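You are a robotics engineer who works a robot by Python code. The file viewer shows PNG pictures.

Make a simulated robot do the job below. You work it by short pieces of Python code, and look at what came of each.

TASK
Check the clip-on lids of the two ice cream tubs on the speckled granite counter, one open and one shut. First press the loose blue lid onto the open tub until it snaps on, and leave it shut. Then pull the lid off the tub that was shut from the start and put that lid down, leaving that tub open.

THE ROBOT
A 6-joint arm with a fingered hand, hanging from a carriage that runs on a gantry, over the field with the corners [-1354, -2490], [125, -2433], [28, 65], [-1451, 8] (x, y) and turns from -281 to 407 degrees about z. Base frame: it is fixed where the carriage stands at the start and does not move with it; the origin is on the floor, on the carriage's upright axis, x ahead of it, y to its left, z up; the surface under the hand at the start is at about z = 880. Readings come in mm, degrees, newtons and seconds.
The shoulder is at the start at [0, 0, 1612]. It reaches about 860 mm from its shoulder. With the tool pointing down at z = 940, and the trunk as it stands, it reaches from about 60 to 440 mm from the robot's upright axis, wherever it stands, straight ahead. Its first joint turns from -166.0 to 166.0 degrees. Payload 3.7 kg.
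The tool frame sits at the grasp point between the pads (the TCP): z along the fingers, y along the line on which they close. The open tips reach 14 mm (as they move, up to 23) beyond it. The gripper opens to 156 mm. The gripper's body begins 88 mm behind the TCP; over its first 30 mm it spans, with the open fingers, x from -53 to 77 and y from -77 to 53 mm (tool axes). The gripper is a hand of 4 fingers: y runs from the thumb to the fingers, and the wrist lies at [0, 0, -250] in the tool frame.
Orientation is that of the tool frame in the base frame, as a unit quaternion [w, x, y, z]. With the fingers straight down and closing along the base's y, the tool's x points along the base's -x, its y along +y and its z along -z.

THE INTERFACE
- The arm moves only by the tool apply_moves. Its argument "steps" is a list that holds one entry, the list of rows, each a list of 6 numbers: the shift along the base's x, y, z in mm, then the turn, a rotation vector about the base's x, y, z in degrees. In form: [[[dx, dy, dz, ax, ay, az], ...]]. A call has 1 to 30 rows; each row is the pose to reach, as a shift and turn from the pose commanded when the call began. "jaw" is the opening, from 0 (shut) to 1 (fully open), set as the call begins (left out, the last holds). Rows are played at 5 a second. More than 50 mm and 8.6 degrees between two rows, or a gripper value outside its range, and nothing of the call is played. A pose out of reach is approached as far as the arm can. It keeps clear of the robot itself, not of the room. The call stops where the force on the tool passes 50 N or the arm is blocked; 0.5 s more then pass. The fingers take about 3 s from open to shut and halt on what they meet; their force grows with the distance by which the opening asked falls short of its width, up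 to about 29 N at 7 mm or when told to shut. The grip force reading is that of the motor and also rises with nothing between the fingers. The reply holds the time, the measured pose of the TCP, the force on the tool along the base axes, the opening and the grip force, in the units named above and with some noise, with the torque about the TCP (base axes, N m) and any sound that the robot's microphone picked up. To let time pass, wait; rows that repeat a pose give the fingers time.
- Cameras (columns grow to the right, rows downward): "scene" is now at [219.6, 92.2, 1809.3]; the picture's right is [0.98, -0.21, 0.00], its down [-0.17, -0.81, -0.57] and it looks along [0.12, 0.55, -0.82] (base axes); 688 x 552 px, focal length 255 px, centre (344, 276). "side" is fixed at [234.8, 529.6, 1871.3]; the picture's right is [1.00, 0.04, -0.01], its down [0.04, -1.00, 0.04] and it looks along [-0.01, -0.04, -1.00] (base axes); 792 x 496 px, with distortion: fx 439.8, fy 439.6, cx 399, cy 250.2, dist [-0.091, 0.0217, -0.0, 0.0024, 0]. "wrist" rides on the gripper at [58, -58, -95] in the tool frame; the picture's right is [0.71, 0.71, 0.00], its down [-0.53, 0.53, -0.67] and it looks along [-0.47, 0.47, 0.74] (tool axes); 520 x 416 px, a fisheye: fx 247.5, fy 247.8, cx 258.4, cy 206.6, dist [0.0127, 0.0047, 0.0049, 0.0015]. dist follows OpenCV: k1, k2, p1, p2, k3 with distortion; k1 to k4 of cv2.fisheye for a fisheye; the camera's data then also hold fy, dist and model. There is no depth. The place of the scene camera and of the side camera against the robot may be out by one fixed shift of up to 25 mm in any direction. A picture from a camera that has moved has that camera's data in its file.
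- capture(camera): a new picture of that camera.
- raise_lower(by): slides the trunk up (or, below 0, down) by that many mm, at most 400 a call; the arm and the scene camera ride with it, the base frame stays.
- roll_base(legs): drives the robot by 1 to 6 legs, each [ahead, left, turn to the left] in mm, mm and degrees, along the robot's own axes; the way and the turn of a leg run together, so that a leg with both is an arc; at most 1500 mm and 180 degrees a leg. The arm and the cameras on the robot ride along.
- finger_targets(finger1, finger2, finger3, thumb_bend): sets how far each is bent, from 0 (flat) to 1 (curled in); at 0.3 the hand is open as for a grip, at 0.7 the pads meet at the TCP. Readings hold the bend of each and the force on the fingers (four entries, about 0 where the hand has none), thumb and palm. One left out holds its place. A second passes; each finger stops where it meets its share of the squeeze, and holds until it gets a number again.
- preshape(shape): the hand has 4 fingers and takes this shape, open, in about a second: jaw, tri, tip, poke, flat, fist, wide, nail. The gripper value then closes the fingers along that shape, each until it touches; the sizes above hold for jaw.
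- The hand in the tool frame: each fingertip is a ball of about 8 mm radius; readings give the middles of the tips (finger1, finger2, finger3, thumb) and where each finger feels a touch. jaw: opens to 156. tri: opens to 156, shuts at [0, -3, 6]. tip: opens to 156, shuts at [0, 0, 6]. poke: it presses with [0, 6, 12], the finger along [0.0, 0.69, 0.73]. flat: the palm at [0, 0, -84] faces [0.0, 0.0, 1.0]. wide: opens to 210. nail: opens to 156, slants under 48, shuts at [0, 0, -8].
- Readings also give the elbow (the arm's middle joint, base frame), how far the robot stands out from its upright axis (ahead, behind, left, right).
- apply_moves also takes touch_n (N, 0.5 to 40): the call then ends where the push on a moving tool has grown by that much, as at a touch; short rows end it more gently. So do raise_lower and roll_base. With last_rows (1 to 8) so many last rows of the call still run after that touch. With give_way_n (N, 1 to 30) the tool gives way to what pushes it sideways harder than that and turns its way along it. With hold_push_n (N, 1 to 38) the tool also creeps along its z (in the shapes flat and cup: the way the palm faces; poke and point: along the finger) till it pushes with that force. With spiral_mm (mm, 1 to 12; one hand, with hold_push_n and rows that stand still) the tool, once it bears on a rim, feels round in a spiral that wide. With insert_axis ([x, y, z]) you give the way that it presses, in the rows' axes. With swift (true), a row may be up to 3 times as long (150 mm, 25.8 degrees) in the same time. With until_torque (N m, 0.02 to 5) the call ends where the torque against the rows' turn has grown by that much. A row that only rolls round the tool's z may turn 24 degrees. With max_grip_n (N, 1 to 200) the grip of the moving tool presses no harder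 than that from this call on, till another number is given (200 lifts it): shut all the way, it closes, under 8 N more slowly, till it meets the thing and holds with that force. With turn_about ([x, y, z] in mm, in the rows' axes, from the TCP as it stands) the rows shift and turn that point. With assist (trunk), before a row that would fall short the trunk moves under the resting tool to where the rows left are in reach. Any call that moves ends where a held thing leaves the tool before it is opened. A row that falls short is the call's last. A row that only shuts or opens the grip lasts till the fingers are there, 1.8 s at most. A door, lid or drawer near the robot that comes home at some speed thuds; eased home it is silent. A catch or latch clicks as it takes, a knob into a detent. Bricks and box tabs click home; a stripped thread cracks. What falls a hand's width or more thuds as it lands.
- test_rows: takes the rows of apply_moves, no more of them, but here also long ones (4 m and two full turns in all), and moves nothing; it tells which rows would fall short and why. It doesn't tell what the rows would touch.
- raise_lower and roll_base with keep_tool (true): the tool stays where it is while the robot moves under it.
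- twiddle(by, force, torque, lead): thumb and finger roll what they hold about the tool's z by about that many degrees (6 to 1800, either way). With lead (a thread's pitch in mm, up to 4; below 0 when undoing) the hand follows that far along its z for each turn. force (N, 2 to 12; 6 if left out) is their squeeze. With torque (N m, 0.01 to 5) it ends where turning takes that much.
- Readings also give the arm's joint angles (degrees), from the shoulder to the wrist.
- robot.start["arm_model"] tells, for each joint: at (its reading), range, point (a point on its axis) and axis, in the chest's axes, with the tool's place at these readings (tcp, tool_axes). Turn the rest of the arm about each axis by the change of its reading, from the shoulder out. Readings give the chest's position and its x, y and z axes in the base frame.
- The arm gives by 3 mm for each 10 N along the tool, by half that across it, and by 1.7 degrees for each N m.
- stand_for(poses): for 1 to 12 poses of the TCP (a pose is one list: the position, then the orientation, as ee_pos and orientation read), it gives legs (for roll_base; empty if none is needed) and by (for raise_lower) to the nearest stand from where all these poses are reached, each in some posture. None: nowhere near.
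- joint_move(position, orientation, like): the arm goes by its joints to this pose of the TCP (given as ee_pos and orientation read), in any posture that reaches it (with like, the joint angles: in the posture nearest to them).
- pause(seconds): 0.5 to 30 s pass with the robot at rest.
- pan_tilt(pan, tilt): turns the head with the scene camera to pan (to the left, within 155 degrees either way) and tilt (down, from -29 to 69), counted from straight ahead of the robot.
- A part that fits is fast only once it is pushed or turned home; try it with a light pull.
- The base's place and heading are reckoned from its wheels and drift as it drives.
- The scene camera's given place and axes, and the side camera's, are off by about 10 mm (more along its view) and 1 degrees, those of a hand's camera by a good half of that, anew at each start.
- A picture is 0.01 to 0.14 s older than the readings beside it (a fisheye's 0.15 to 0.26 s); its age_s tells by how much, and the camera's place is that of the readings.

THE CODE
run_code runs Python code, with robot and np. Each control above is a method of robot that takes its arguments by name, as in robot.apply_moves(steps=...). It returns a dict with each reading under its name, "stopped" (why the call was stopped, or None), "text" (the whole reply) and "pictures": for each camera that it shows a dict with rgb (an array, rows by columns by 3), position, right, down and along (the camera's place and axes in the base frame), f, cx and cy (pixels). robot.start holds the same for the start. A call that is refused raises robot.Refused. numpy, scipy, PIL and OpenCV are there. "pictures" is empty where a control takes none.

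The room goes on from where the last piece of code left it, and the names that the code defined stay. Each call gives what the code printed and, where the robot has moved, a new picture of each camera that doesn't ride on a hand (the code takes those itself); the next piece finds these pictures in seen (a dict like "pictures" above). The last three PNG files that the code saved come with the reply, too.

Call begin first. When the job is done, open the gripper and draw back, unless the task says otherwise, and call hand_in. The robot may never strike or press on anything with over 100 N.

Request:
begin()

```text
The code runs in /workdir/runs/start0.
clock: 0.0
ee_pos: [457.1, 177.8, 1140.5]
orientation: [0.0, 0.0, 1.0, 0.0]
contact_force: [0.3, -1.0, 0.8]
moment: [-0.01, 0.05, 0.02]
gripper_width: 155.9
grip_force: 0.1
shape: jaw
bend: [0.3, 0.3, 0.3, 0.3]
finger forces: [0.0, 0.1, 0.0, 0.1, 0.0, 0.0]
fingertips: [[85.7, -0.1, 6.1], [0.1, 85.6, 5.4], [-85.6, 0.5, 6.0], [-0.8, -86.3, 6.0]]
joint angles: [-21.4, 35.3, 0.0, 70.0, 0.0, -105.2, -68.6]
elbow: [208.0, 80.3, 1355.3]
trunk travel left (down, up): [-679.0, 0.0]
robot x, y, heading: [-0.3, 0.1, -0.0]
stands out: [551.0, 94.0, 273.0, 94.0]
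chest position: [-0.1, -0.5, 1612.4]
chest axes: [[1.0, 0.0, 0.0], [0.0, 1.0, 0.0], [0.0, 0.0, 1.0]]
head pan, tilt: [78.0, 55.5]
at 0 s; pictures: scene, side
```

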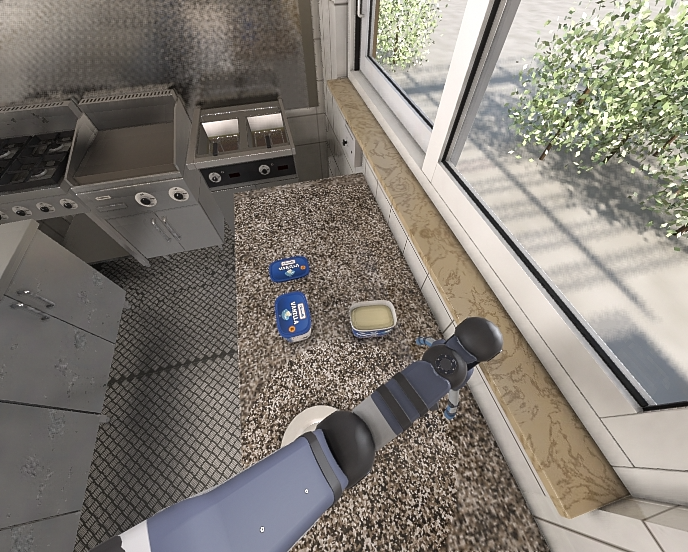

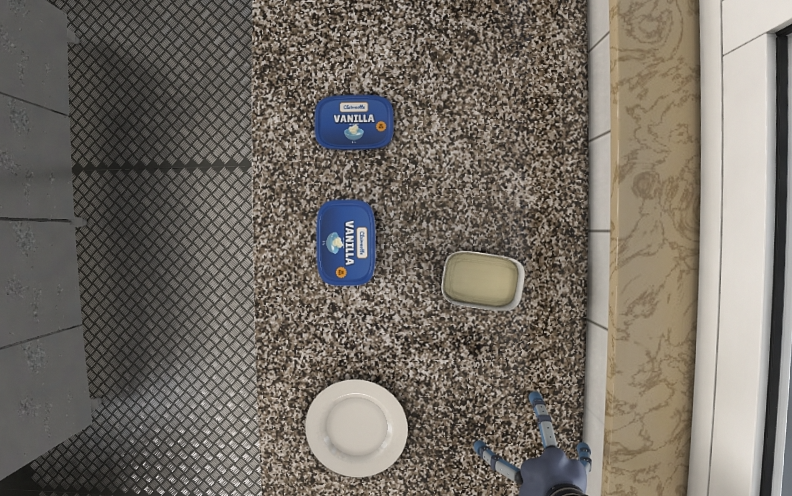

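```python
import cv2, json
from PIL import Image
S=robot.start
print(S.keys())
for k,v in S.items():
    if k not in('pictures','text'): print(k,v)
for n,p in S['pictures'].items():
    print(n,{k:v for k,v in p.items() if k!='rgb'})
def crop(p,box,sc,name):
    im=Image.fromarray(p['rgb'] if isinstance(p,dict) else p).crop(box)
    im=im.resize((int(im.width*sc),int(im.height*sc)),Image.BICUBIC); im.save(name)
crop(S['pictures']['side'],(290,70,550,330),4,'a.png')
crop(S['pictures']['scene'],(250,235,420,360),6,'b.png')
w=robot.capture(camera='wrist')
print(w.keys())
p=w['pictures']['wrist'];print({k:v for k,v in p.items() if k!='rgb'})
crop(p,(0,0,520,416),2,'c.png')
```

```text
dict_keys(['stopped', 'text', 'clock', 'ee_pos', 'orientation', 'contact_force', 'moment', 'gripper_width', 'grip_force', 'shape', 'bend', 'finger forces', 'fingertips', 'joint angles', 'elbow', 'trunk travel left (down, up)', 'robot x, y, heading', 'stands out', 'chest position', 'chest axes', 'head pan, tilt', 'pictures', 'arm_model'])
stopped None
clock 0.0
ee_pos [457.1, 177.8, 1140.5]
orientation [0.0, 0.0, 1.0, 0.0]
contact_force [0.3, -1.0, 0.8]
moment [-0.01, 0.05, 0.02]
gripper_width 155.9
grip_force 0.1
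shape jaw
bend [0.3, 0.3, 0.3, 0.3]
finger forces [0.0, 0.1, 0.0, 0.1, 0.0, 0.0]
fingertips [[85.7, -0.1, 6.1], [0.1, 85.6, 5.4], [-85.6, 0.5, 6.0], [-0.8, -86.3, 6.0]]
joint angles [-21.4, 35.3, 0.0, 70.0, 0.0, -105.2, -68.6]
elbow [208.0, 80.3, 1355.3]
trunk travel left (down, up) [-679.0, 0.0]
robot x, y, heading [-0.3, 0.1, -0.0]
stands out [551.0, 94.0, 273.0, 94.0]
chest position [-0.1, -0.5, 1612.4]
chest axes [[1.0, 0.0, 0.0], [0.0, 1.0, 0.0], [0.0, 0.0, 1.0]]
head pan, tilt [78.0, 55.5]
arm_model {'at': [-21.38, 35.26, 0.0, 69.95, -0.01, -105.21, -68.61], 'range': [[-164.0, 164.0], [-66.0, 124.0], [0.0, 0.0], [2.0, 147.0], [-84.0, 84.0], [-115.0, 115.0], [-172.0, 172.0]], 'point': [[0.0, 0.0, 98.4], [0.0, 0.0, 0.0], [54.7, 21.4, -83.1], [209.1, 81.9, -256.9], [390.6, 152.9, -240.2], [456.4, 178.7, -221.0], [456.4, 178.7, -291.0]], 'axis': [[0.0, 0.0, -1.0], [0.3645, -0.9312, 0.0], [0.0, 0.0, 0.0], [0.3645, -0.9312, 0.0], [0.2443, 0.0957, -0.965], [0.3647, -0.9311, 0.0001], [0.0, -0.0001, -1.0]], 'slides': [False, False, False, False, False, False, False], 'tcp': [456.4, 178.7, -471.4], 'tool_axes': [[-1.0, -0.0001, 0.0], [-0.0001, 1.0, -0.0001], [0.0, -0.0001, -1.0]]}
scene {'position': array([ 219.6,   92.2, 1809.3]), 'right': array([ 0.978 , -0.2086,  0.    ]), 'down': array([-0.1719, -0.8059, -0.5665]), 'along': array([ 0.1182,  0.554 , -0.8241]), 'f': 254.8, 'cx': 344.0, 'cy': 276.0, 'age_s': 0.015}
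wrist {'position': array([ 399.2,  122.5, 1236.5]), 'right': array([-7.076e-01,  7.067e-01,  5.000e-04]), 'down': array([0.5264, 0.5265, 0.6676]), 'along': array([ 0.4715,  0.4727, -0.7444]), 'f': 247.5, 'cx': 258.4, 'cy': 206.6, 'fy': 247.8, 'dist': array([0.0127, 0.0047, 0.0049, 0.0015]), 'model': 'fisheye', 'age_s': 0.247}
side {'position': array([ 234.8,  529.6, 1871.3]), 'right': array([ 0.9992,  0.0386, -0.01  ]), 'down': array([ 0.039 , -0.9983,  0.0429]), 'along': array([-0.0083, -0.0433, -0.999 ]), 'f': 439.8, 'cx': 399.0, 'cy': 250.2, 'fy': 439.6, 'dist': array([-0.091 ,  0.0217, -0.    ,  0.0024,  0.    ]), 'model': 'radial', 'age_s': 0.077}
dict_keys(['stopped', 'text', 'taken', 'pictures'])
{'position': array([ 399.2,  122.5, 1236.5]), 'right': array([-7.076e-01,  7.067e-01,  5.000e-04]), 'down': array([0.5264, 0.5265, 0.6676]), 'along': array([ 0.4715,  0.4727, -0.7444]), 'f': 247.5, 'cx': 258.4, 'cy': 206.6, 'fy': 247.8, 'dist': array([0.0127, 0.0047, 0.0049, 0.0015]), 'model': 'fisheye', 'age_s': 0.247}
at 0 s; pictures: a.png, b.png, c.png
```

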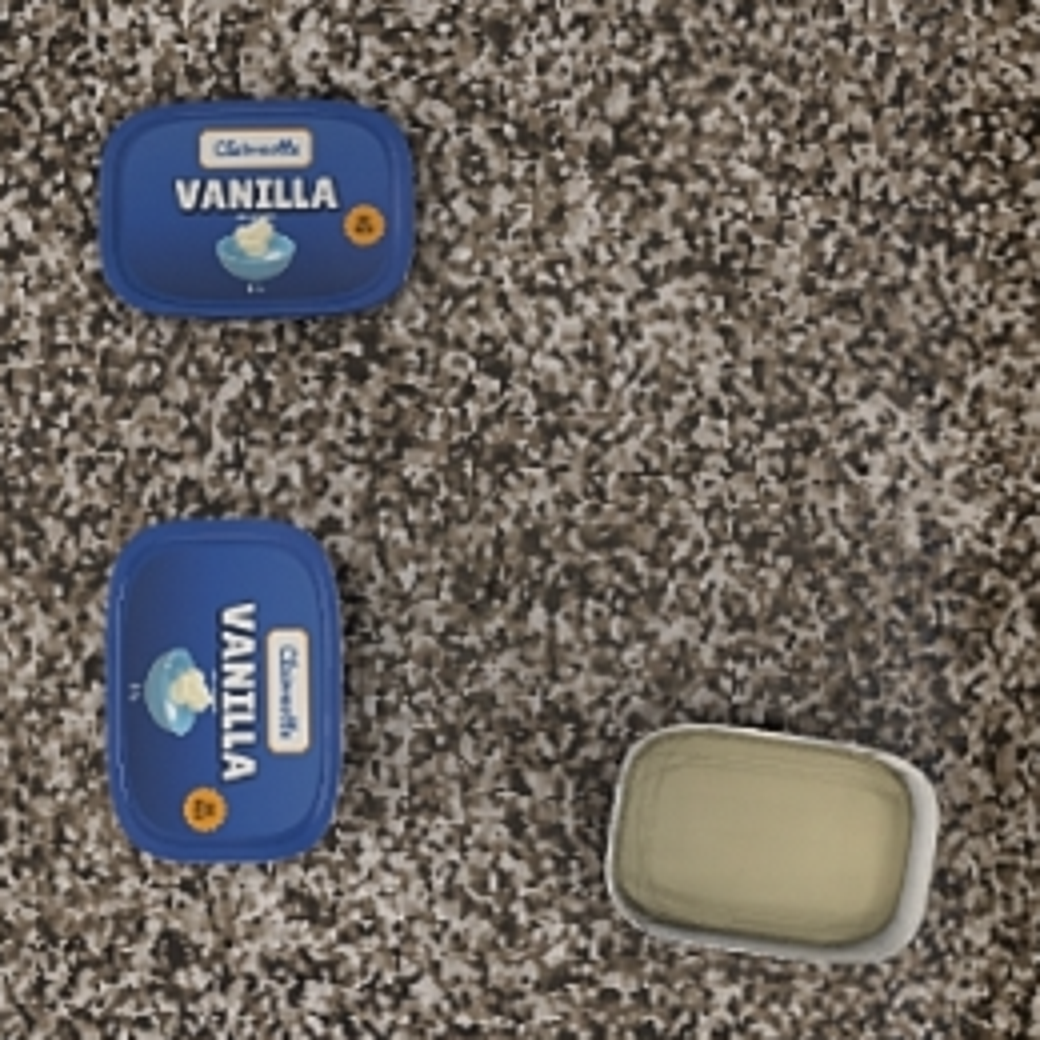

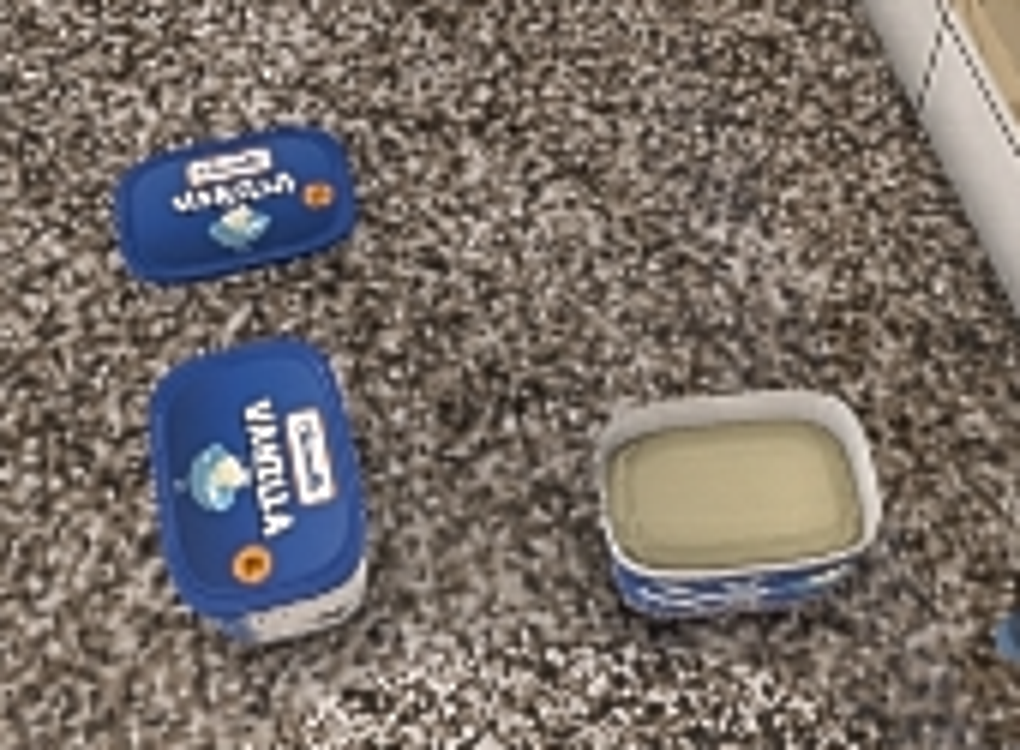

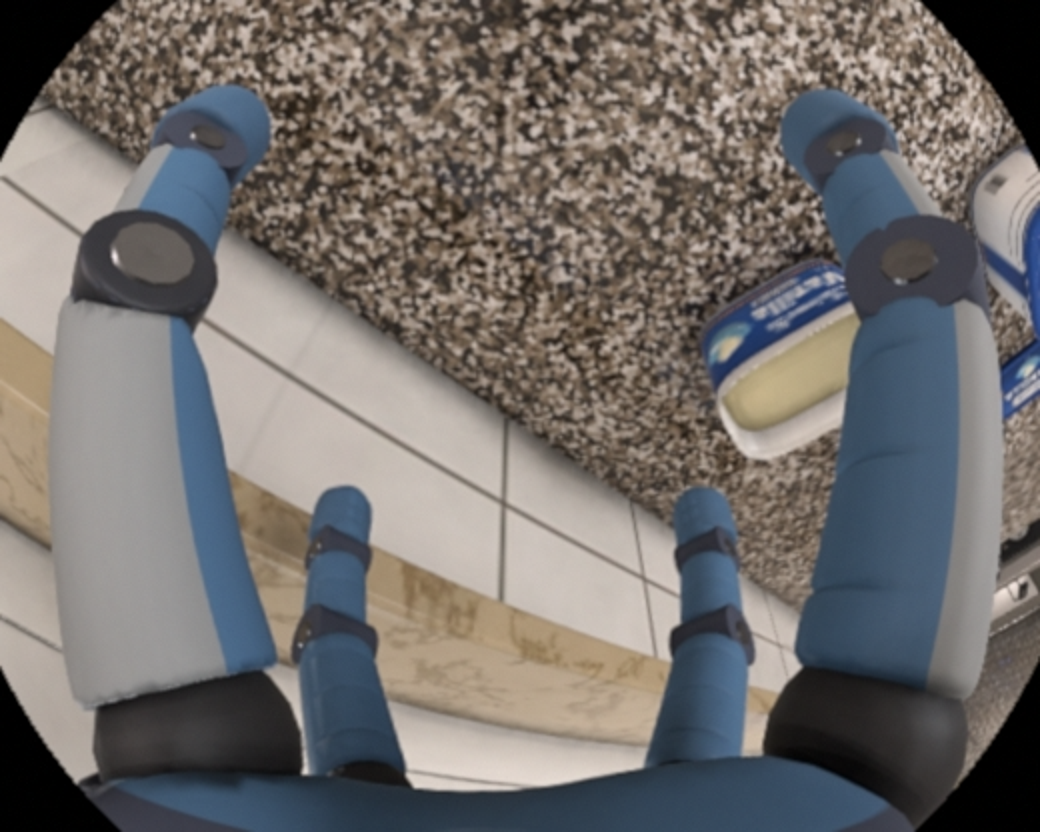

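```python
from scipy.spatial.transform import Rotation as Rot
from scipy.optimize import least_squares
def ray(p,uv):
    uv=np.array(uv,float).reshape(-1,1,2)
    K=np.array([[p['f'],0,p['cx']],[0,p.get('fy',p['f']),p['cy']],[0,0,1]])
    m=p.get('model')
    if m=='fisheye':
        d=(uv[:,0]-[p['cx'],p['cy']])/[K[0,0],K[1,1]]; td=np.linalg.norm(d,axis=1); th=td.copy(); k=p['dist']
        for _ in range(20): th=td/(1+k[0]*th**2+k[1]*th**4+k[2]*th**6+k[3]*th**8)
        c=np.c_[d/np.maximum(td,1e-9)[:,None]*np.sin(th)[:,None],np.cos(th)]
    else:
        n=cv2.undistortPoints(uv,K,np.array(p['dist']) if m else None)[:,0]
        c=np.c_[n,np.ones(len(n))]
    R=np.array([p['right'],p['down'],p['along']])
    r=c@R
    return r/np.linalg.norm(r,axis=1)[:,None]
def onz(p,uv,z):
    r=ray(p,uv); o=np.array(p['position']); return o+r*((z-o[2])/r[:,2])[:,None]
def proj(p,X):
    X=np.array(X,float).reshape(-1,3); R=np.array([p['right'],p['down'],p['along']]); c=(X-p['position'])@R.T
    m=p.get('model'); fx=p['f']; fy=p.get('fy',fx)
    if m=='fisheye':
        r=np.hypot(c[:,0],c[:,1]); th=np.arctan2(r,c[:,2]); k=p['dist']
        td=th*(1+k[0]*th**2+k[1]*th**4+k[2]*th**6+k[3]*th**8)
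        n=c[:,:2]*(td/np.maximum(r,1e-9))[:,None]
    else:
        n=c[:,:2]/c[:,2:]
        if m:
            k1,k2,p1,p2,k3=p['dist']; x,y=n.T; r2=x*x+y*y; q=1+k1*r2+k2*r2**2+k3*r2**3
            n=np.c_[x*q+2*p1*x*y+p2*(r2+2*x*x), y*q+p1*(r2+2*y*y)+2*p2*x*y]
    return n*[fx,fy]+[p['cx'],p['cy']]
np.set_printoptions(precision=1,suppress=True,linewidth=160)
sd=S['pictures']['side']; sc=S['pictures']['scene']
f=lambda a:np.array(a)/4+[290,70]-0.5
g=lambda a:np.array(a)/6+[250,235]-0.5
print('lid',onz(sd,f([[98,210],[414,210],[256,99],[256,318],[256,209]]),892), onz(sc,g([[236,205]]),892))
print('shut',onz(sd,f([[107,690],[343,690],[225,519],[225,862],[225,690]]),958), onz(sc,g([[258,478]]),958))
print('open',onz(sd,f([[608,825],[936,862],[785,728],[760,955],[772,843]]),955), onz(sc,g([[740,485]]),955))
print('plate',onz(sd,[[357,428],[306,428],[408,428]],895))
print('counter edges',onz(sd,[[252,20],[255,250],[260,480],[587,20],[586,250],[584,480]],880))
print('tips',proj(sd,[[457.1+86,177.8,1134.5],[457.1,177.8+86,1134.5],[457.1-86,177.8,1134.5]]))
for pos in ([116,769,895],[116,700,895],[116,660,895],[116,505,955],[402,436,955]):
    try: print(pos,robot.stand_for(poses=[pos+[0,0,1,0]])['text'])
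    except Exception as e: print(pos,e)
```

```text
lid [[ 25.7 766.1 892. ]
 [202.2 771.2 892. ]
 [111.7 830.5 892. ]
 [116.7 708.3 892. ]
 [114.3 769.  892. ]] [[119.  798.9 892. ]]
shut [[ 53.7 500.4 958. ]
 [177.2 505.1 958. ]
 [112.5 591.6 958. ]
 [118.6 412.8 958. ]
 [115.6 502.8 958. ]] [[121.1 537.5 958. ]]
open [[318.  439.9 955. ]
 [491.1 427.  955. ]
 [408.1 494.2 955. ]
 [400.8 374.4 955. ]
 [404.2 433.8 955. ]] [[409.2 472.7 955. ]]
plate [[145.5  74.1 895. ]
 [ 27.1  67.4 895. ]
 [262.7  79.7 895. ]]
counter edges [[-131.9 1001.9  880. ]
 [-103.2  474.2  880. ]
 [ -86.6  -78.5  880. ]
 [ 633.5 1028.6  880. ]
 [ 651.9  503.7  880. ]
 [ 688.   -45.2  880. ]]
tips [[571.7 439.5]
 [526.5 390.9]
 [474.1 437.2]]
[116, 769, 895] legs: None
by: None
[116, 700, 895] legs: None
by: None
[116, 660, 895] legs: None
by: None
[116, 505, 955] legs: [[12.0, 64.2, 0.0]]
by: -200.0
[402, 436, 955] legs: [[12.0, 64.2, 0.0]]
by: -300.0
at 0 s; pictures: scene, side
```

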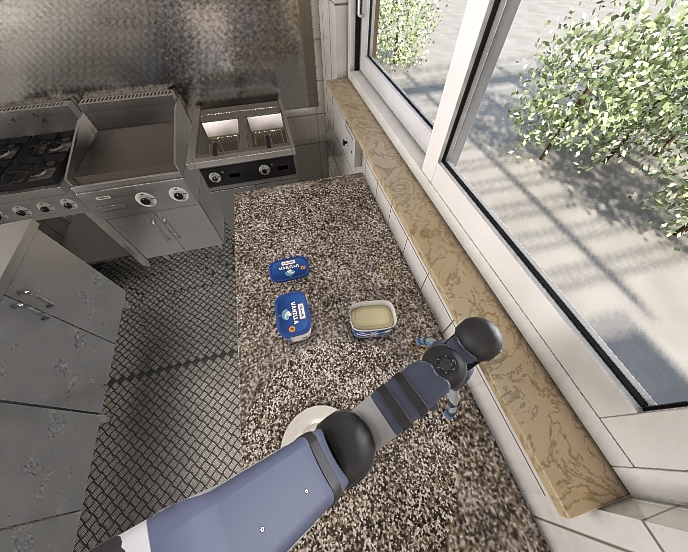

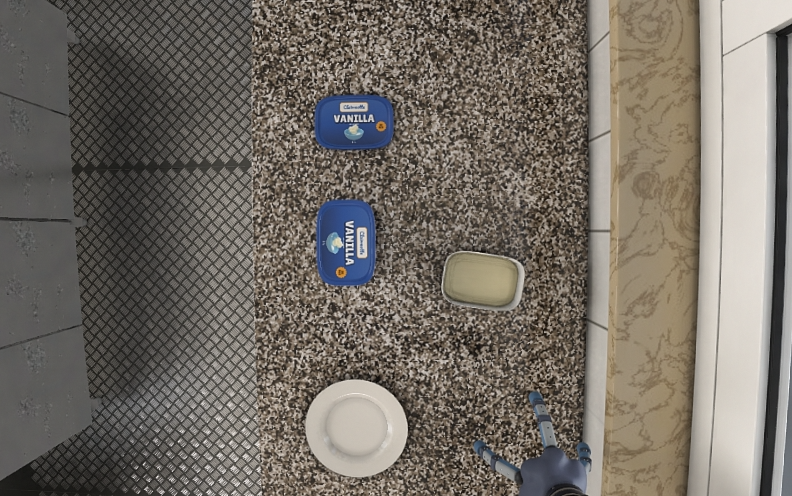

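```python
st={'r':S}
def show(r,full=False):
    st['r']=r
    ks=['clock','stopped','ee_pos','orientation','contact_force','moment','gripper_width','grip_force']
    print({k:r.get(k) for k in ks})
    if full: print(r['text'])
r=robot.apply_moves(steps=[[[-160*i/6,70*i/6,0,0,0,0] for i in range(1,7)]]); show(r)
r=robot.roll_base(legs=[[26,64,0]]); show(r,True)
FK={}
for b in [0.0,0.1,0.2,0.3,0.4,0.5,0.6,0.3]:
    r=robot.finger_targets(finger1=b,finger2=b,finger3=b,thumb_bend=b)
    r=robot.pause(seconds=0.6)
    print(b,r['bend'],r['fingertips'])
show(r)
```

```text
{'clock': 1.5, 'stopped': None, 'ee_pos': [340.0, 229.5, 1139.0], 'orientation': [0.0, 0.0, 1.0, -0.001], 'contact_force': [0.6, -0.3, -0.2], 'moment': [0.01, -0.04, -0.02], 'gripper_width': 155.9, 'grip_force': 0.1}
{'clock': 2.7, 'stopped': None, 'ee_pos': [366.2, 291.5, 1139.3], 'orientation': [0.0, 0.001, 1.0, 0.0], 'contact_force': [-0.1, 0.8, 0.4], 'moment': [0.03, -0.05, 0.01], 'gripper_width': 155.9, 'grip_force': 0.0}
clock: 2.7
ee_pos: [366.2, 291.5, 1139.3]
orientation: [0.0, 0.001, 1.0, 0.0]
contact_force: [-0.1, 0.8, 0.4]
moment: [0.03, -0.05, 0.01]
gripper_width: 155.9
grip_force: 0.0
shape: jaw
bend: [0.3, 0.3, 0.3, 0.3]
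finger forces: [0.0, 0.1, 0.0, 0.0, 0.0, 0.0]
fingertips: [[85.7, -0.1, 6.1], [0.1, 85.6, 5.4], [-85.6, 0.5, 6.0], [-0.8, -86.3, 6.0]]
joint angles: [-34.1, 21.3, 0.0, 93.9, 0.0, -115.2, -55.9]
elbow: [154.4, 150.8, 1310.2]
trunk travel left (down, up): [-679.0, 0.0]
robot x, y, heading: [22.5, 61.5, -0.0]
stands out: [435.0, 94.0, 325.0, 94.0]
chest position: [25.2, 62.9, 1611.4]
chest axes: [[1.0, -0.0018, 0.0], [0.0018, 1.0, 0.0], [0.0, 0.0, 1.0]]
head pan, tilt: [78.0, 55.5]
0.0 [0.08, 0.08, 0.08, 0.01] [[111.6, 0.0, -10.1], [-0.7, 112.1, -10.3], [-112.3, -0.6, -10.2], [-0.5, -116.2, -15.0]]
0.1 [0.1, 0.1, 0.1, 0.0] [[109.5, 0.1, -8.1], [-0.7, 108.7, -8.9], [-108.6, -0.1, -7.4], [0.0, -108.5, -7.7]]
0.2 [0.2, 0.2, 0.19, 0.07] [[98.0, -0.6, 0.4], [0.0, 99.0, 0.6], [-99.0, -0.4, 0.5], [-0.5, -97.6, 0.3]]
0.3 [0.3, 0.3, 0.3, 0.29] [[87.3, 0.2, 5.6], [-0.6, 87.0, 5.7], [-85.9, 0.3, 6.2], [0.2, -85.8, 5.9]]
0.4 [0.4, 0.4, 0.4, 0.4] [[67.3, -0.4, 5.7], [0.5, 66.4, 5.6], [-66.8, 0.4, 6.6], [0.4, -66.4, 5.9]]
0.5 [0.5, 0.5, 0.5, 0.5] [[47.4, 0.1, 7.2], [0.4, 47.2, 6.7], [-46.8, -0.4, 5.8], [0.5, -46.6, 6.3]]
0.6 [0.6, 0.6, 0.6, 0.6] [[28.1, -0.4, 5.8], [-0.2, 27.3, 6.1], [-27.5, -0.1, 5.6], [-0.1, -28.9, 6.5]]
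0.3 [0.3, 0.3, 0.3, 0.31] [[85.9, 0.2, 6.5], [0.3, 86.1, 6.5], [-85.2, -0.4, 6.6], [0.0, -85.8, 5.6]]
{'clock': 15.5, 'stopped': None, 'ee_pos': [366.2, 291.9, 1139.3], 'orientation': [0.0, 0.001, 1.0, 0.0], 'contact_force': [-0.1, 0.0, 0.0], 'moment': [-0.01, -0.04, 0.01], 'gripper_width': 106.7, 'grip_force': 0.0}
at 15 s; pictures: scene, side
```

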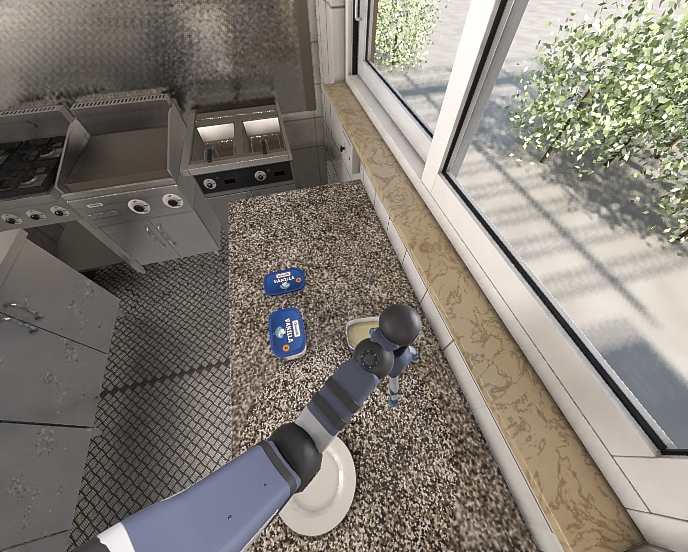

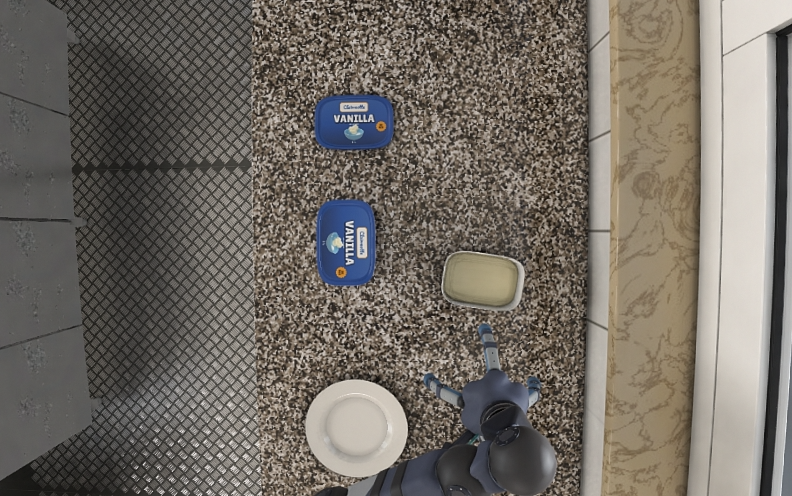

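```python
for b in [0.7,0.8,0.9,1.0,0.3]:
    r=robot.finger_targets(finger1=b)
    r=robot.pause(seconds=0.8)
    print(b,r['bend'],r['fingertips'])
ims=[]
for sh in ['wide','tip','tri','poke','fist','flat','jaw']:
    r=robot.preshape(shape=sh); r=robot.pause(seconds=0.8)
    print(sh,r['bend'],r['fingertips'],r['gripper_width'])
    a=robot.capture(camera='side')['pictures']['side']['rgb'][290:470,400:580]
    b=robot.capture(camera='wrist')['pictures']['wrist']['rgb']
    ims.append(np.hstack([cv2.resize(a,(312,312)),cv2.resize(b,(390,312))]))
ims.append(ims[-1]*0)
Image.fromarray(np.vstack([np.hstack(ims[i:i+2]) for i in range(0,8,2)])).save('a.png')
show(r)
```

```text
0.7 [0.68, 0.3, 0.3, 0.32] [[11.0, -0.1, 6.9], [0.3, 86.1, 6.9], [-85.2, -0.4, 6.6], [0.0, -85.8, 5.6]]
0.8 [0.8, 0.3, 0.3, 0.31] [[-8.2, -0.6, -7.8], [0.3, 86.1, 6.9], [-85.2, -0.4, 6.6], [-0.7, -87.5, 5.9]]
0.9 [0.9, 0.3, 0.3, 0.3] [[-17.7, -0.6, -26.7], [0.3, 86.1, 6.9], [-85.2, -0.4, 6.6], [0.0, -88.5, 5.7]]
1.0 [1.0, 0.3, 0.3, 0.31] [[-19.9, 0.6, -46.8], [0.3, 86.1, 6.9], [-85.2, -0.4, 6.6], [0.9, -89.2, 6.0]]
0.3 [0.53, 0.3, 0.3, 0.31] [[39.6, -0.3, 7.5], [0.3, 86.1, 6.9], [-85.2, -0.4, 6.6], [0.1, -87.0, 6.5]]
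wide [0.07, 0.05, 0.05, 0.0] [[113.1, 0.1, -11.5], [-0.2, 114.2, -12.0], [-114.1, 0.1, -12.0], [-0.2, -111.3, -12.7]] 208.6
tip [0.01, 0.29, 0.0, 0.3] [[114.4, 0.3, -10.8], [-0.9, 86.8, 5.6], [-115.2, -0.3, -11.3], [0.6, -86.2, 6.5]] 156.1
tri [0.3, 0.29, 0.3, 0.28] [[85.2, 0.1, 6.3], [-0.9, 86.8, 5.6], [-85.8, 0.2, 6.5], [0.6, -86.2, 6.5]] 156.2
poke [0.77, 0.77, 0.77, 0.91] [[23.2, 0.0, -32.4], [-0.6, 23.1, -32.1], [-22.8, -0.1, -31.5], [0.4, 0.3, 7.7]] 0.0
fist [1.0, 0.92, 1.0, 1.0] [[-14.3, 4.7, -68.6], [-2.1, -19.0, -30.4], [17.5, -0.7, -56.6], [-0.4, 11.4, -70.6]] 0.0
flat [0.59, 0.5, 0.59, 0.77] [[20.6, 3.8, 15.1], [-0.1, 39.5, 17.1], [-21.4, 2.8, 15.5], [-0.6, 30.5, -11.2]] 150.3
jaw [0.3, 0.3, 0.3, 0.3] [[85.2, 0.4, 5.5], [0.0, 86.5, 5.6], [-86.4, 0.8, 5.9], [-0.3, -85.5, 6.5]] 155.4
{'clock': 38.3, 'stopped': None, 'ee_pos': [366.3, 291.9, 1139.3], 'orientation': [0.0, 0.001, 1.0, 0.0], 'contact_force': [-0.8, -0.2, -0.2], 'moment': [-0.01, 0.03, -0.01], 'gripper_width': 155.4, 'grip_force': 0.0}
at 38 s; pictures: scene, side, a.png
```

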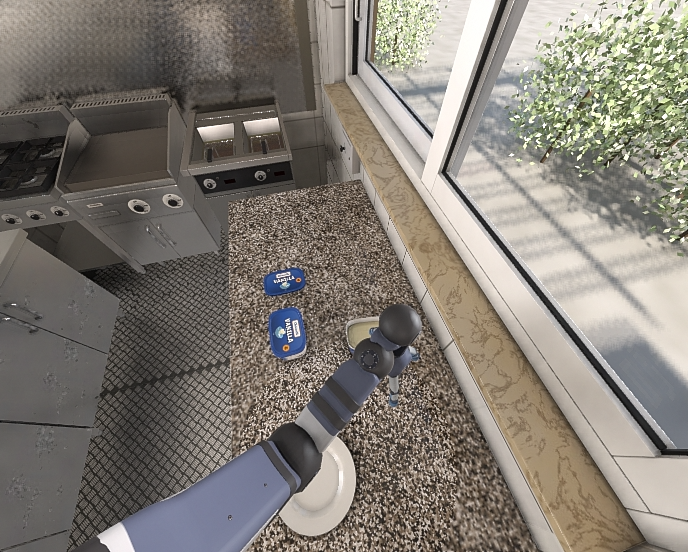

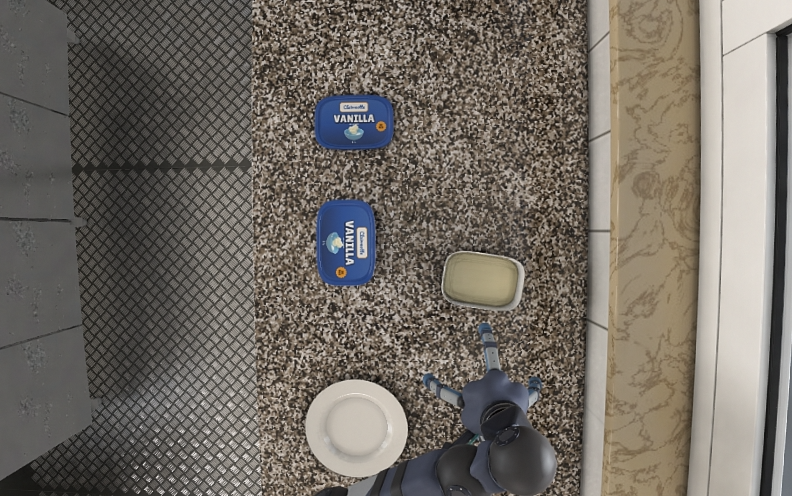

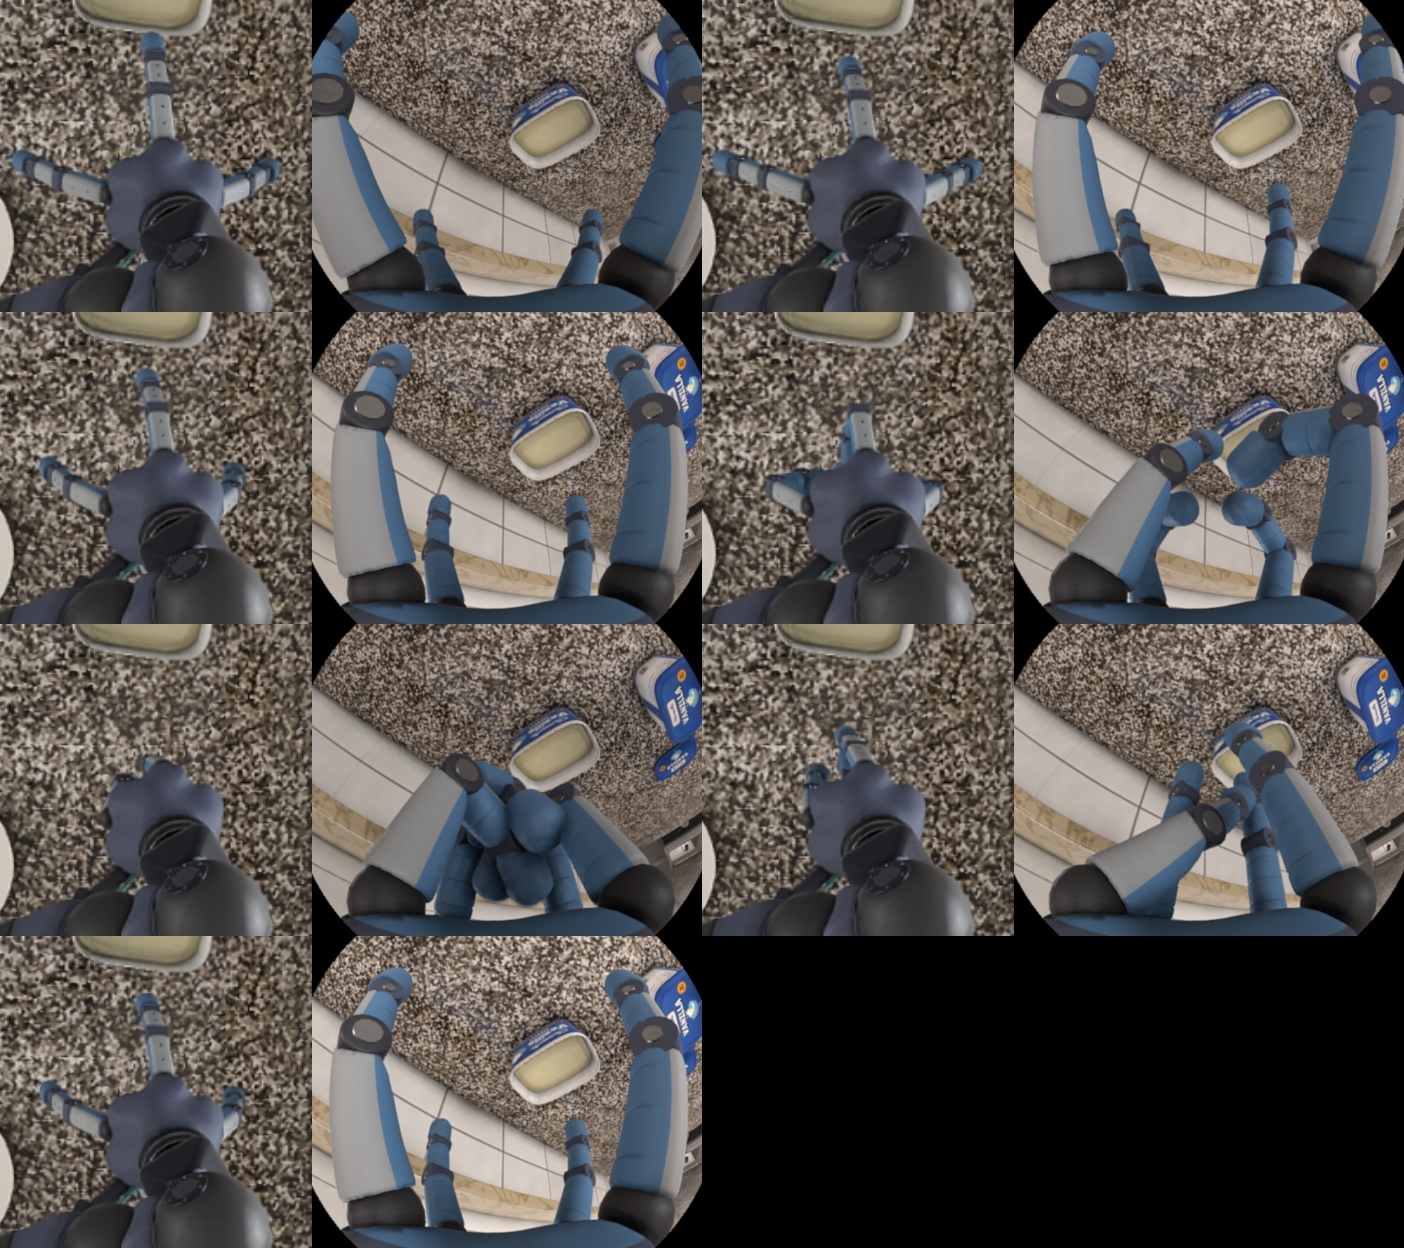

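```python
AM=S['arm_model']; IDX=[0,1,3,4,5,6]
def fk(q):
    R=np.eye(3); t=np.zeros(3); pts=[]
    for i,a in zip(IDX,q):
        p=np.array(AM['point'][i]); ax=np.array(AM['axis'][i]); ax=ax/np.linalg.norm(ax)
        pts.append(R@p+t)
        Ri=Rot.from_rotvec(ax*np.radians(a-AM['at'][i])).as_matrix()
        t=t+R@(p-Ri@p); R=R@Ri
    return R@np.array(AM['tcp'])+t, R@np.array(AM['tool_axes']).T, pts
LO=np.array([AM['range'][i][0] for i in IDX]); HI=np.array([AM['range'][i][1] for i in IDX])
def ik(pos,R,chest,q0=None):
    d=np.array(pos)-chest
    if q0 is None:
        best=None
        for j7 in(-120,0,120):
            o=ik(pos,R,chest,[-np.degrees(np.arctan2(d[1],d[0])),45,60,0,-100,j7])
            if best is None or o[1]<best[1]: best=o
        return best
    def f(q):
        p,Rq,_=fk(q); return np.r_[p-d,Rot.from_matrix(Rq@R.T).as_rotvec()*500]
    s=least_squares(f,np.clip(q0,LO+.1,HI-.1),bounds=(LO,HI))
    return s.x,np.linalg.norm(s.fun)
def q2R(q): return Rot.from_quat([q[1],q[2],q[3],q[0]]).as_matrix()
def R2q(R): x=Rot.from_matrix(R).as_quat(); return [float(x[3]),float(x[0]),float(x[1]),float(x[2])]
R0=q2R([0,0,1,0])
def ori(yaw=0,lean=(0,0,0)):
    return Rot.from_rotvec(np.radians(lean)).as_matrix()@Rot.from_euler('z',yaw,degrees=True).as_matrix()@R0
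for cz in (1400,1300,1250,1200):
    ch=np.array([25,63,cz])
    for ln in (20,25,30,35,40):
        q,e=ik([105,785,893],ori(0,(ln,0,0)),ch); print(cz,ln,q,round(e,1))
    for nm,P in dict(openT=[395,450,960],openHi=[395,450,1050],shut=[105,520,960],shutHi=[105,520,1050],free=[400,200,893]).items():
        q,e=ik(P,ori(0),ch); print('  ',nm,q,round(e,1))
```

```text
1400 20 [-82.5  60.4  13.3  -3.7 -50.7  -4.1] 82.4
1400 25 [-82.2  59.2  13.3  -4.3 -45.3  -3.9] 69.1
1400 30 [-81.9  57.9  13.3  -4.9 -39.6  -3.8] 57.3
1400 35 [-81.5  56.4  13.3  -5.5 -33.7  -3.8] 47.2
1400 40 [-81.2  54.8  13.3  -6.1 -27.5  -3.9] 39.0
   openT [ -46.3   45.9   56.1    0.  -102.1  -43.7] 0.0
   openHi [ -46.3   51.3   63.7    0.  -115.   -43.7] 8.4
   shut [ -80.1   31.7   83.3    0.  -115.    -9.9] 0.1
   shutHi [ -80.1   42.5   73.2    0.  -115.    -9.9] 65.6
   free [ -20.1   17.8   91.7    0.  -109.5  -69.9] 0.0
1300 20 [-82.3  68.7  13.2  -4.8 -59.8  -2.9] 51.0
1300 25 [-82.   67.7  13.2  -5.5 -54.5  -2.6] 35.6
1300 30 [-81.7  66.4  13.2  -6.2 -49.   -2.5] 21.4
1300 35 [-81.3  65.   13.2  -6.7 -43.1  -2.5] 8.7
1300 40 [-80.9  58.8  23.7  -8.  -42.6  -1.6] 0.0
   openT [ -46.3   52.8   62.1    0.  -115.   -43.7] 13.7
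   openHi [ -46.3   69.3   44.6    0.  -115.   -43.7] 49.2
   shut [ -80.1   44.2   71.4    0.  -115.    -9.9] 72.1
   shutHi [ -80.1   66.4   46.1    0.  -115.    -9.9] 116.5
   free [ -20.1   23.3   93.7    0.  -115.   -69.9] 61.6
1250 20 [-82.2  73.1  13.1  -5.7 -64.5  -2. ] 40.4
1250 25 [-81.9  72.2  13.1  -6.5 -59.3  -1.7] 24.2
1250 30 [-81.5  71.   13.1  -7.1 -53.9  -1.6] 8.9
1250 35 [-81.   63.   28.3  -9.4 -56.3   0.4] 0.0
1250 40 [-80.4  55.6  41.4 -11.3 -56.9   2.1] 0.0
   openT [ -46.3   61.4   53.1    0.  -115.   -43.7] 36.5
   openHi [ -46.3   79.8   33.2    0.  -115.   -43.7] 57.3
   shut [ -80.1   54.9   59.5    0.  -115.    -9.9] 100.6
   shutHi [ -80.1   81.8   28.3    0.  -115.    -9.9] 124.8
   free [ -20.1   28.    90.     0.  -115.   -69.9] 102.6
1200 20 [-82.1  77.7  12.8  -6.9 -69.   -0.9] 33.5
1200 25 [-81.7  76.8  12.8  -7.7 -64.   -0.5] 16.5
1200 30 [-81.4  75.8  12.9  -8.3 -58.7  -0.4] 0.3
1200 35 [-80.4  63.1  38.9 -14.  -66.7   5. ] 0.0
1200 40 [-79.8  57.1  49.  -16.  -65.8   6.9] 0.0
   openT [ -46.3   71.3   42.3    0.  -115.   -43.7] 51.5
   openHi [ -46.3   90.2   22.3    0.  -115.   -43.7] 56.5
   shut [ -80.1   69.5   42.4    0.  -115.    -9.9] 119.2
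   shutHi [ -80.1   95.4   13.6    0.  -115.    -9.9] 121.1
   free [ -20.1   36.1   81.8    0.  -115.   -69.9] 141.2
at 38 s; pictures: none, as the robot has not moved
```

```python
def cur():
    r=st['r']; return np.array(r['ee_pos'],float), q2R(r['orientation'])
def rows_to(pos,R,step=30,astep=7,hold=0,frm=None):
    p0,Rc=cur() if frm is None else frm
    d=np.array(pos,float)-p0; rv=np.degrees(Rot.from_matrix(R@Rc.T).as_rotvec())
    n=int(max(1,np.ceil(np.linalg.norm(d)/step),np.ceil(np.linalg.norm(rv)/astep)))
    rows=[[float(x) for x in np.r_[d,rv]*i/n] for i in range(1,n+1)]
    return rows+[rows[-1]]*hold
def goto(pos,R,step=30,astep=7,hold=1,quiet=False,**kw):
    rows=rows_to(pos,R,step,astep,hold)
    assert len(rows)<=30,len(rows)
    r=robot.apply_moves(steps=[rows],**kw); st['r']=r
    if not quiet or r['stopped']: brief(r)
    return r
def brief(r):
    st['r']=r
    R=q2R(r['orientation']); e=Rot.from_matrix(R@R0.T).as_euler('zxy',degrees=True)
    print('t',r['clock'],'pos',r['ee_pos'],'yaw/rx/ry',e,'F',r['contact_force'],'M',r['moment'],'w',r['gripper_width'],'gf',r['grip_force'],'stop',r['stopped'])
    ex=[l for l in r['text'].split('\n') if l.split(':')[0] not in S and l.strip()]
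    if ex: print('   ',ex)
def test(pos,R):
    print(robot.test_rows(steps=[rows_to(pos,R,40,8)])['text'])
def trunk(z,keep=True):
    by=z-st['r']['chest position'][2]
    r=robot.raise_lower(by=float(by),keep_tool=keep); brief(r); print('chest',r['chest position'],r['joint angles']); return r
def reach(pos,R,cz):
    q,e=ik(pos,R,np.array([25,63,cz])); return q,round(e,1)
views=[]
def snap(keep=True):
    r=robot.pause(seconds=0.5); st['r']=r
    w=robot.capture(camera='wrist')['pictures']['wrist']
    s=robot.capture(camera='side')['pictures']['side']
    v=dict(w=w,s=s,pos=np.array(r['ee_pos']),q=r['orientation'],tips=np.array(r['fingertips']))
    if keep: views.append(v)
    return v
for cz in (1612,1560,1520):
    for P,y in (([395,450,1060],0),([395,450,1060],90),([395,450,1060],-90),([250,520,1060],0),([105,540,1060],0),([250,520,1060],45),([330,380,1040],0)):
        print(cz,P,y,reach(P,ori(y),cz))
```

```text
1612 [395, 450, 1060] 0 (array([-46.3,  54.7,  13.4,  -0. , -67.8, -43.7]), np.float64(4.9))
1612 [395, 450, 1060] 90 (array([ -46.3,   54.7,   13.4,   -0. ,  -67.8, -133.7]), np.float64(4.9))
1612 [395, 450, 1060] -90 (array([-46.3,  54.7,  13.4,  -0. , -67.8,  46.3]), np.float64(4.9))
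1612 [250, 520, 1060] 0 (array([-63.8,  41.4,  40.9,  -0. , -82.3, -26.2]), np.float64(0.0))
1612 [105, 540, 1060] 0 (array([-80.5,  33.9,  55.1,  -0.1, -89. ,  -9.4]), np.float64(0.0))
1612 [250, 520, 1060] 45 (array([-63.8,  41.4,  40.9,  -0. , -82.3, -71.2]), np.float64(0.0))
1612 [330, 380, 1040] 0 (array([-40.7,  27. ,  63. , -34.7, -90. , -14.7]), np.float64(0.0))
1560 [395, 450, 1060] 0 (array([-46.3,  46.6,  41.9,  -0.1, -88.5, -43.7]), np.float64(0.0))
1560 [395, 450, 1060] 90 (array([ -46.3,   46.6,   41.9,   -0.1,  -88.5, -133.7]), np.float64(0.0))
1560 [395, 450, 1060] -90 (array([-46.3,  46.6,  41.9,  -0.1, -88.5,  46.3]), np.float64(0.0))
1560 [250, 520, 1060] 0 (array([-63.8,  39.2,  56.5,   0. , -95.7, -26.2]), np.float64(0.0))
1560 [105, 540, 1060] 0 (array([ -80.5,   33.4,   67.2,    0. , -100.6,   -9.5]), np.float64(0.0))
1560 [250, 520, 1060] 45 (array([-63.8,  39.2,  56.5,   0. , -95.7, -71.2]), np.float64(0.0))
1560 [330, 380, 1040] 0 (array([ -46.1,   24.6,   78.2,    0. , -102.8,  -43.9]), np.float64(0.0))
1520 [395, 450, 1060] 0 (array([-46.3,  45.7,  52.3,   0. , -98. , -43.7]), np.float64(0.0))
1520 [395, 450, 1060] 90 (array([ -46.3,   45.7,   52.3,    0. ,  -98. , -133.7]), np.float64(0.0))
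1520 [395, 450, 1060] -90 (array([-46.3,  45.7,  52.3,   0. , -98. ,  46.3]), np.float64(0.0))
1520 [250, 520, 1060] 0 (array([ -63.8,   39.5,   64.4,    0. , -103.9,  -26.2]), np.float64(0.0))
1520 [105, 540, 1060] 0 (array([ -80.5,   34.4,   74.1,    0. , -108.4,   -9.5]), np.float64(0.0))
1520 [250, 520, 1060] 45 (array([ -63.8,   39.5,   64.4,    0. , -103.9,  -71.2]), np.float64(0.0))
1520 [330, 380, 1040] 0 (array([ -46.1,   25.7,   84.9,    0. , -110.7,  -43.9]), np.float64(0.0))
at 38 s; pictures: none, as the robot has not moved
```

```python
st['r']=robot.pause(seconds=0.5)
v=snap()
trunk(1530,keep=False)
for P,y in (([330,330,1060],0),([395,450,1060],0),([395,450,1060],90),([395,450,1060],-90),([250,520,1060],-90),([250,560,1060],0),([105,540,1060],0),([105,540,1060],90),([105,600,1060],45)):
    goto(P,ori(y),hold=2); snap()
Image.fromarray(np.vstack([np.hstack([v['w']['rgb'] for v in views[i:i+3]]) for i in (1,4,7)])).save('a.png')
```

```text
t 40.8 pos [366.7, 291.7, 1058.8] yaw/rx/ry [-0.1  0.   0. ] F [0.2, 0.2, 0.2] M [0.03, -0.02, 0.01] w 155.4 gf 0.2 stop None
chest [25.3, 62.3, 1531.1] [-34.1, 21.3, 0.0, 93.9, 0.0, -115.2, -55.9]
t 41.9 pos [330.4, 329.1, 1055.9] yaw/rx/ry [-0.1  0.   0. ] F [-0.1, -0.4, 0.1] M [0.01, 0.0, -0.03] w 155.4 gf 0.1 stop None
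    ['mean force: [-0.12, 0.46, 0.07]', "joints allow a turn about the tool's z of: [0.0, 0.0]"]
t 43.9 pos [394.4, 449.6, 1064.9] yaw/rx/ry [-0.1  0.   0. ] F [-0.1, -0.3, 0.4] M [0.0, 0.0, 0.01] w 155.4 gf 0.0 stop None
    ['mean force: [0.41, 0.63, 0.0]', "joints allow a turn about the tool's z of: [220.0, -130.0]"]
t 47.5 pos [395.2, 450.3, 1060.1] yaw/rx/ry [90.1 -0.2 -0. ] F [-0.1, -0.3, 0.6] M [-0.01, -0.01, -0.02] w 155.4 gf 0.0 stop None
    ['mean force: [-0.14, 0.11, -0.02]', "joints allow a turn about the tool's z of: [310.0, -40.0]"]
t 50.0 pos [396.2, 453.6, 1057.4] yaw/rx/ry [142.2  -0.8  -0.5] F [0.0, -0.5, -0.5] M [-0.02, -0.02, 0.03] w 155.4 gf 0.0 stop None
    ['out of reach, approached as far as the arm can: row 8 (row 8: joint 6 at its end (1 is at the shoulder); short by 2.0 mm and 4.0 degrees)', "joints allow a turn about the tool's z of: [350.0, -10.0]"]
t 52.3 pos [348.7, 472.2, 1057.2] yaw/rx/ry [-177.6   -0.3   -0.8] F [0.1, 0.1, 0.2] M [-0.01, 0.0, 0.0] w 155.4 gf 0.0 stop None
    ['out of reach, approached as far as the arm can: row 7 (row 7: joint 6 at its end (1 is at the shoulder); short by 7.0 mm and 7.0 degrees)', "joints allow a turn about the tool's z of: [340.0, 0.0]"]
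t 53.3 pos [346.8, 472.6, 1059.6] yaw/rx/ry [-174.2   -0.2   -0.6] F [0.4, -0.2, -0.6] M [0.03, 0.01, 0.0] w 155.4 gf 0.0 stop None
    ['out of reach, approached as far as the arm can: row 1 (row 1: joint 6 at its end (1 is at the shoulder); short by 3.0 mm and 3.0 degrees)', "joints allow a turn about the tool's z of: [340.0, 0.0]"]
t 54.7 pos [329.9, 474.6, 1061.3] yaw/rx/ry [-163.8    0.2   -0.4] F [-0.8, -0.3, 0.6] M [-0.01, 0.01, 0.02] w 155.4 gf 0.1 stop None
    ['out of reach, approached as far as the arm can: row 2 (row 2: joint 6 at its end (1 is at the shoulder); short by 5.0 mm and 4.0 degrees)', "joints allow a turn about the tool's z of: [340.0, 0.0]"]
t 56.9 pos [233.7, 506.2, 1058.9] yaw/rx/ry [149.5  -0.3  -0.3] F [0.0, -0.4, -0.4] M [-0.01, 0.0, -0.01] w 155.4 gf 0.0 stop None
    ['out of reach, approached as far as the arm can: row 8 (row 8: joint 4 at its end (1 is at the shoulder); short by 16.0 mm and 7.0 degrees)', "joints allow a turn about the tool's z of: [270.0, -70.0]"]
t 60.9 pos [106.1, 601.6, 1058.3] yaw/rx/ry [44.8 -0.6  0.1] F [-0.6, -1.0, -0.5] M [-0.02, -0.01, 0.03] w 155.4 gf 0.0 stop None
    ['mean force: [0.15, 0.38, -0.12]', "joints allow a turn about the tool's z of: [250.0, -140.0]"]
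at 61 s; pictures: scene, side, a.png
```

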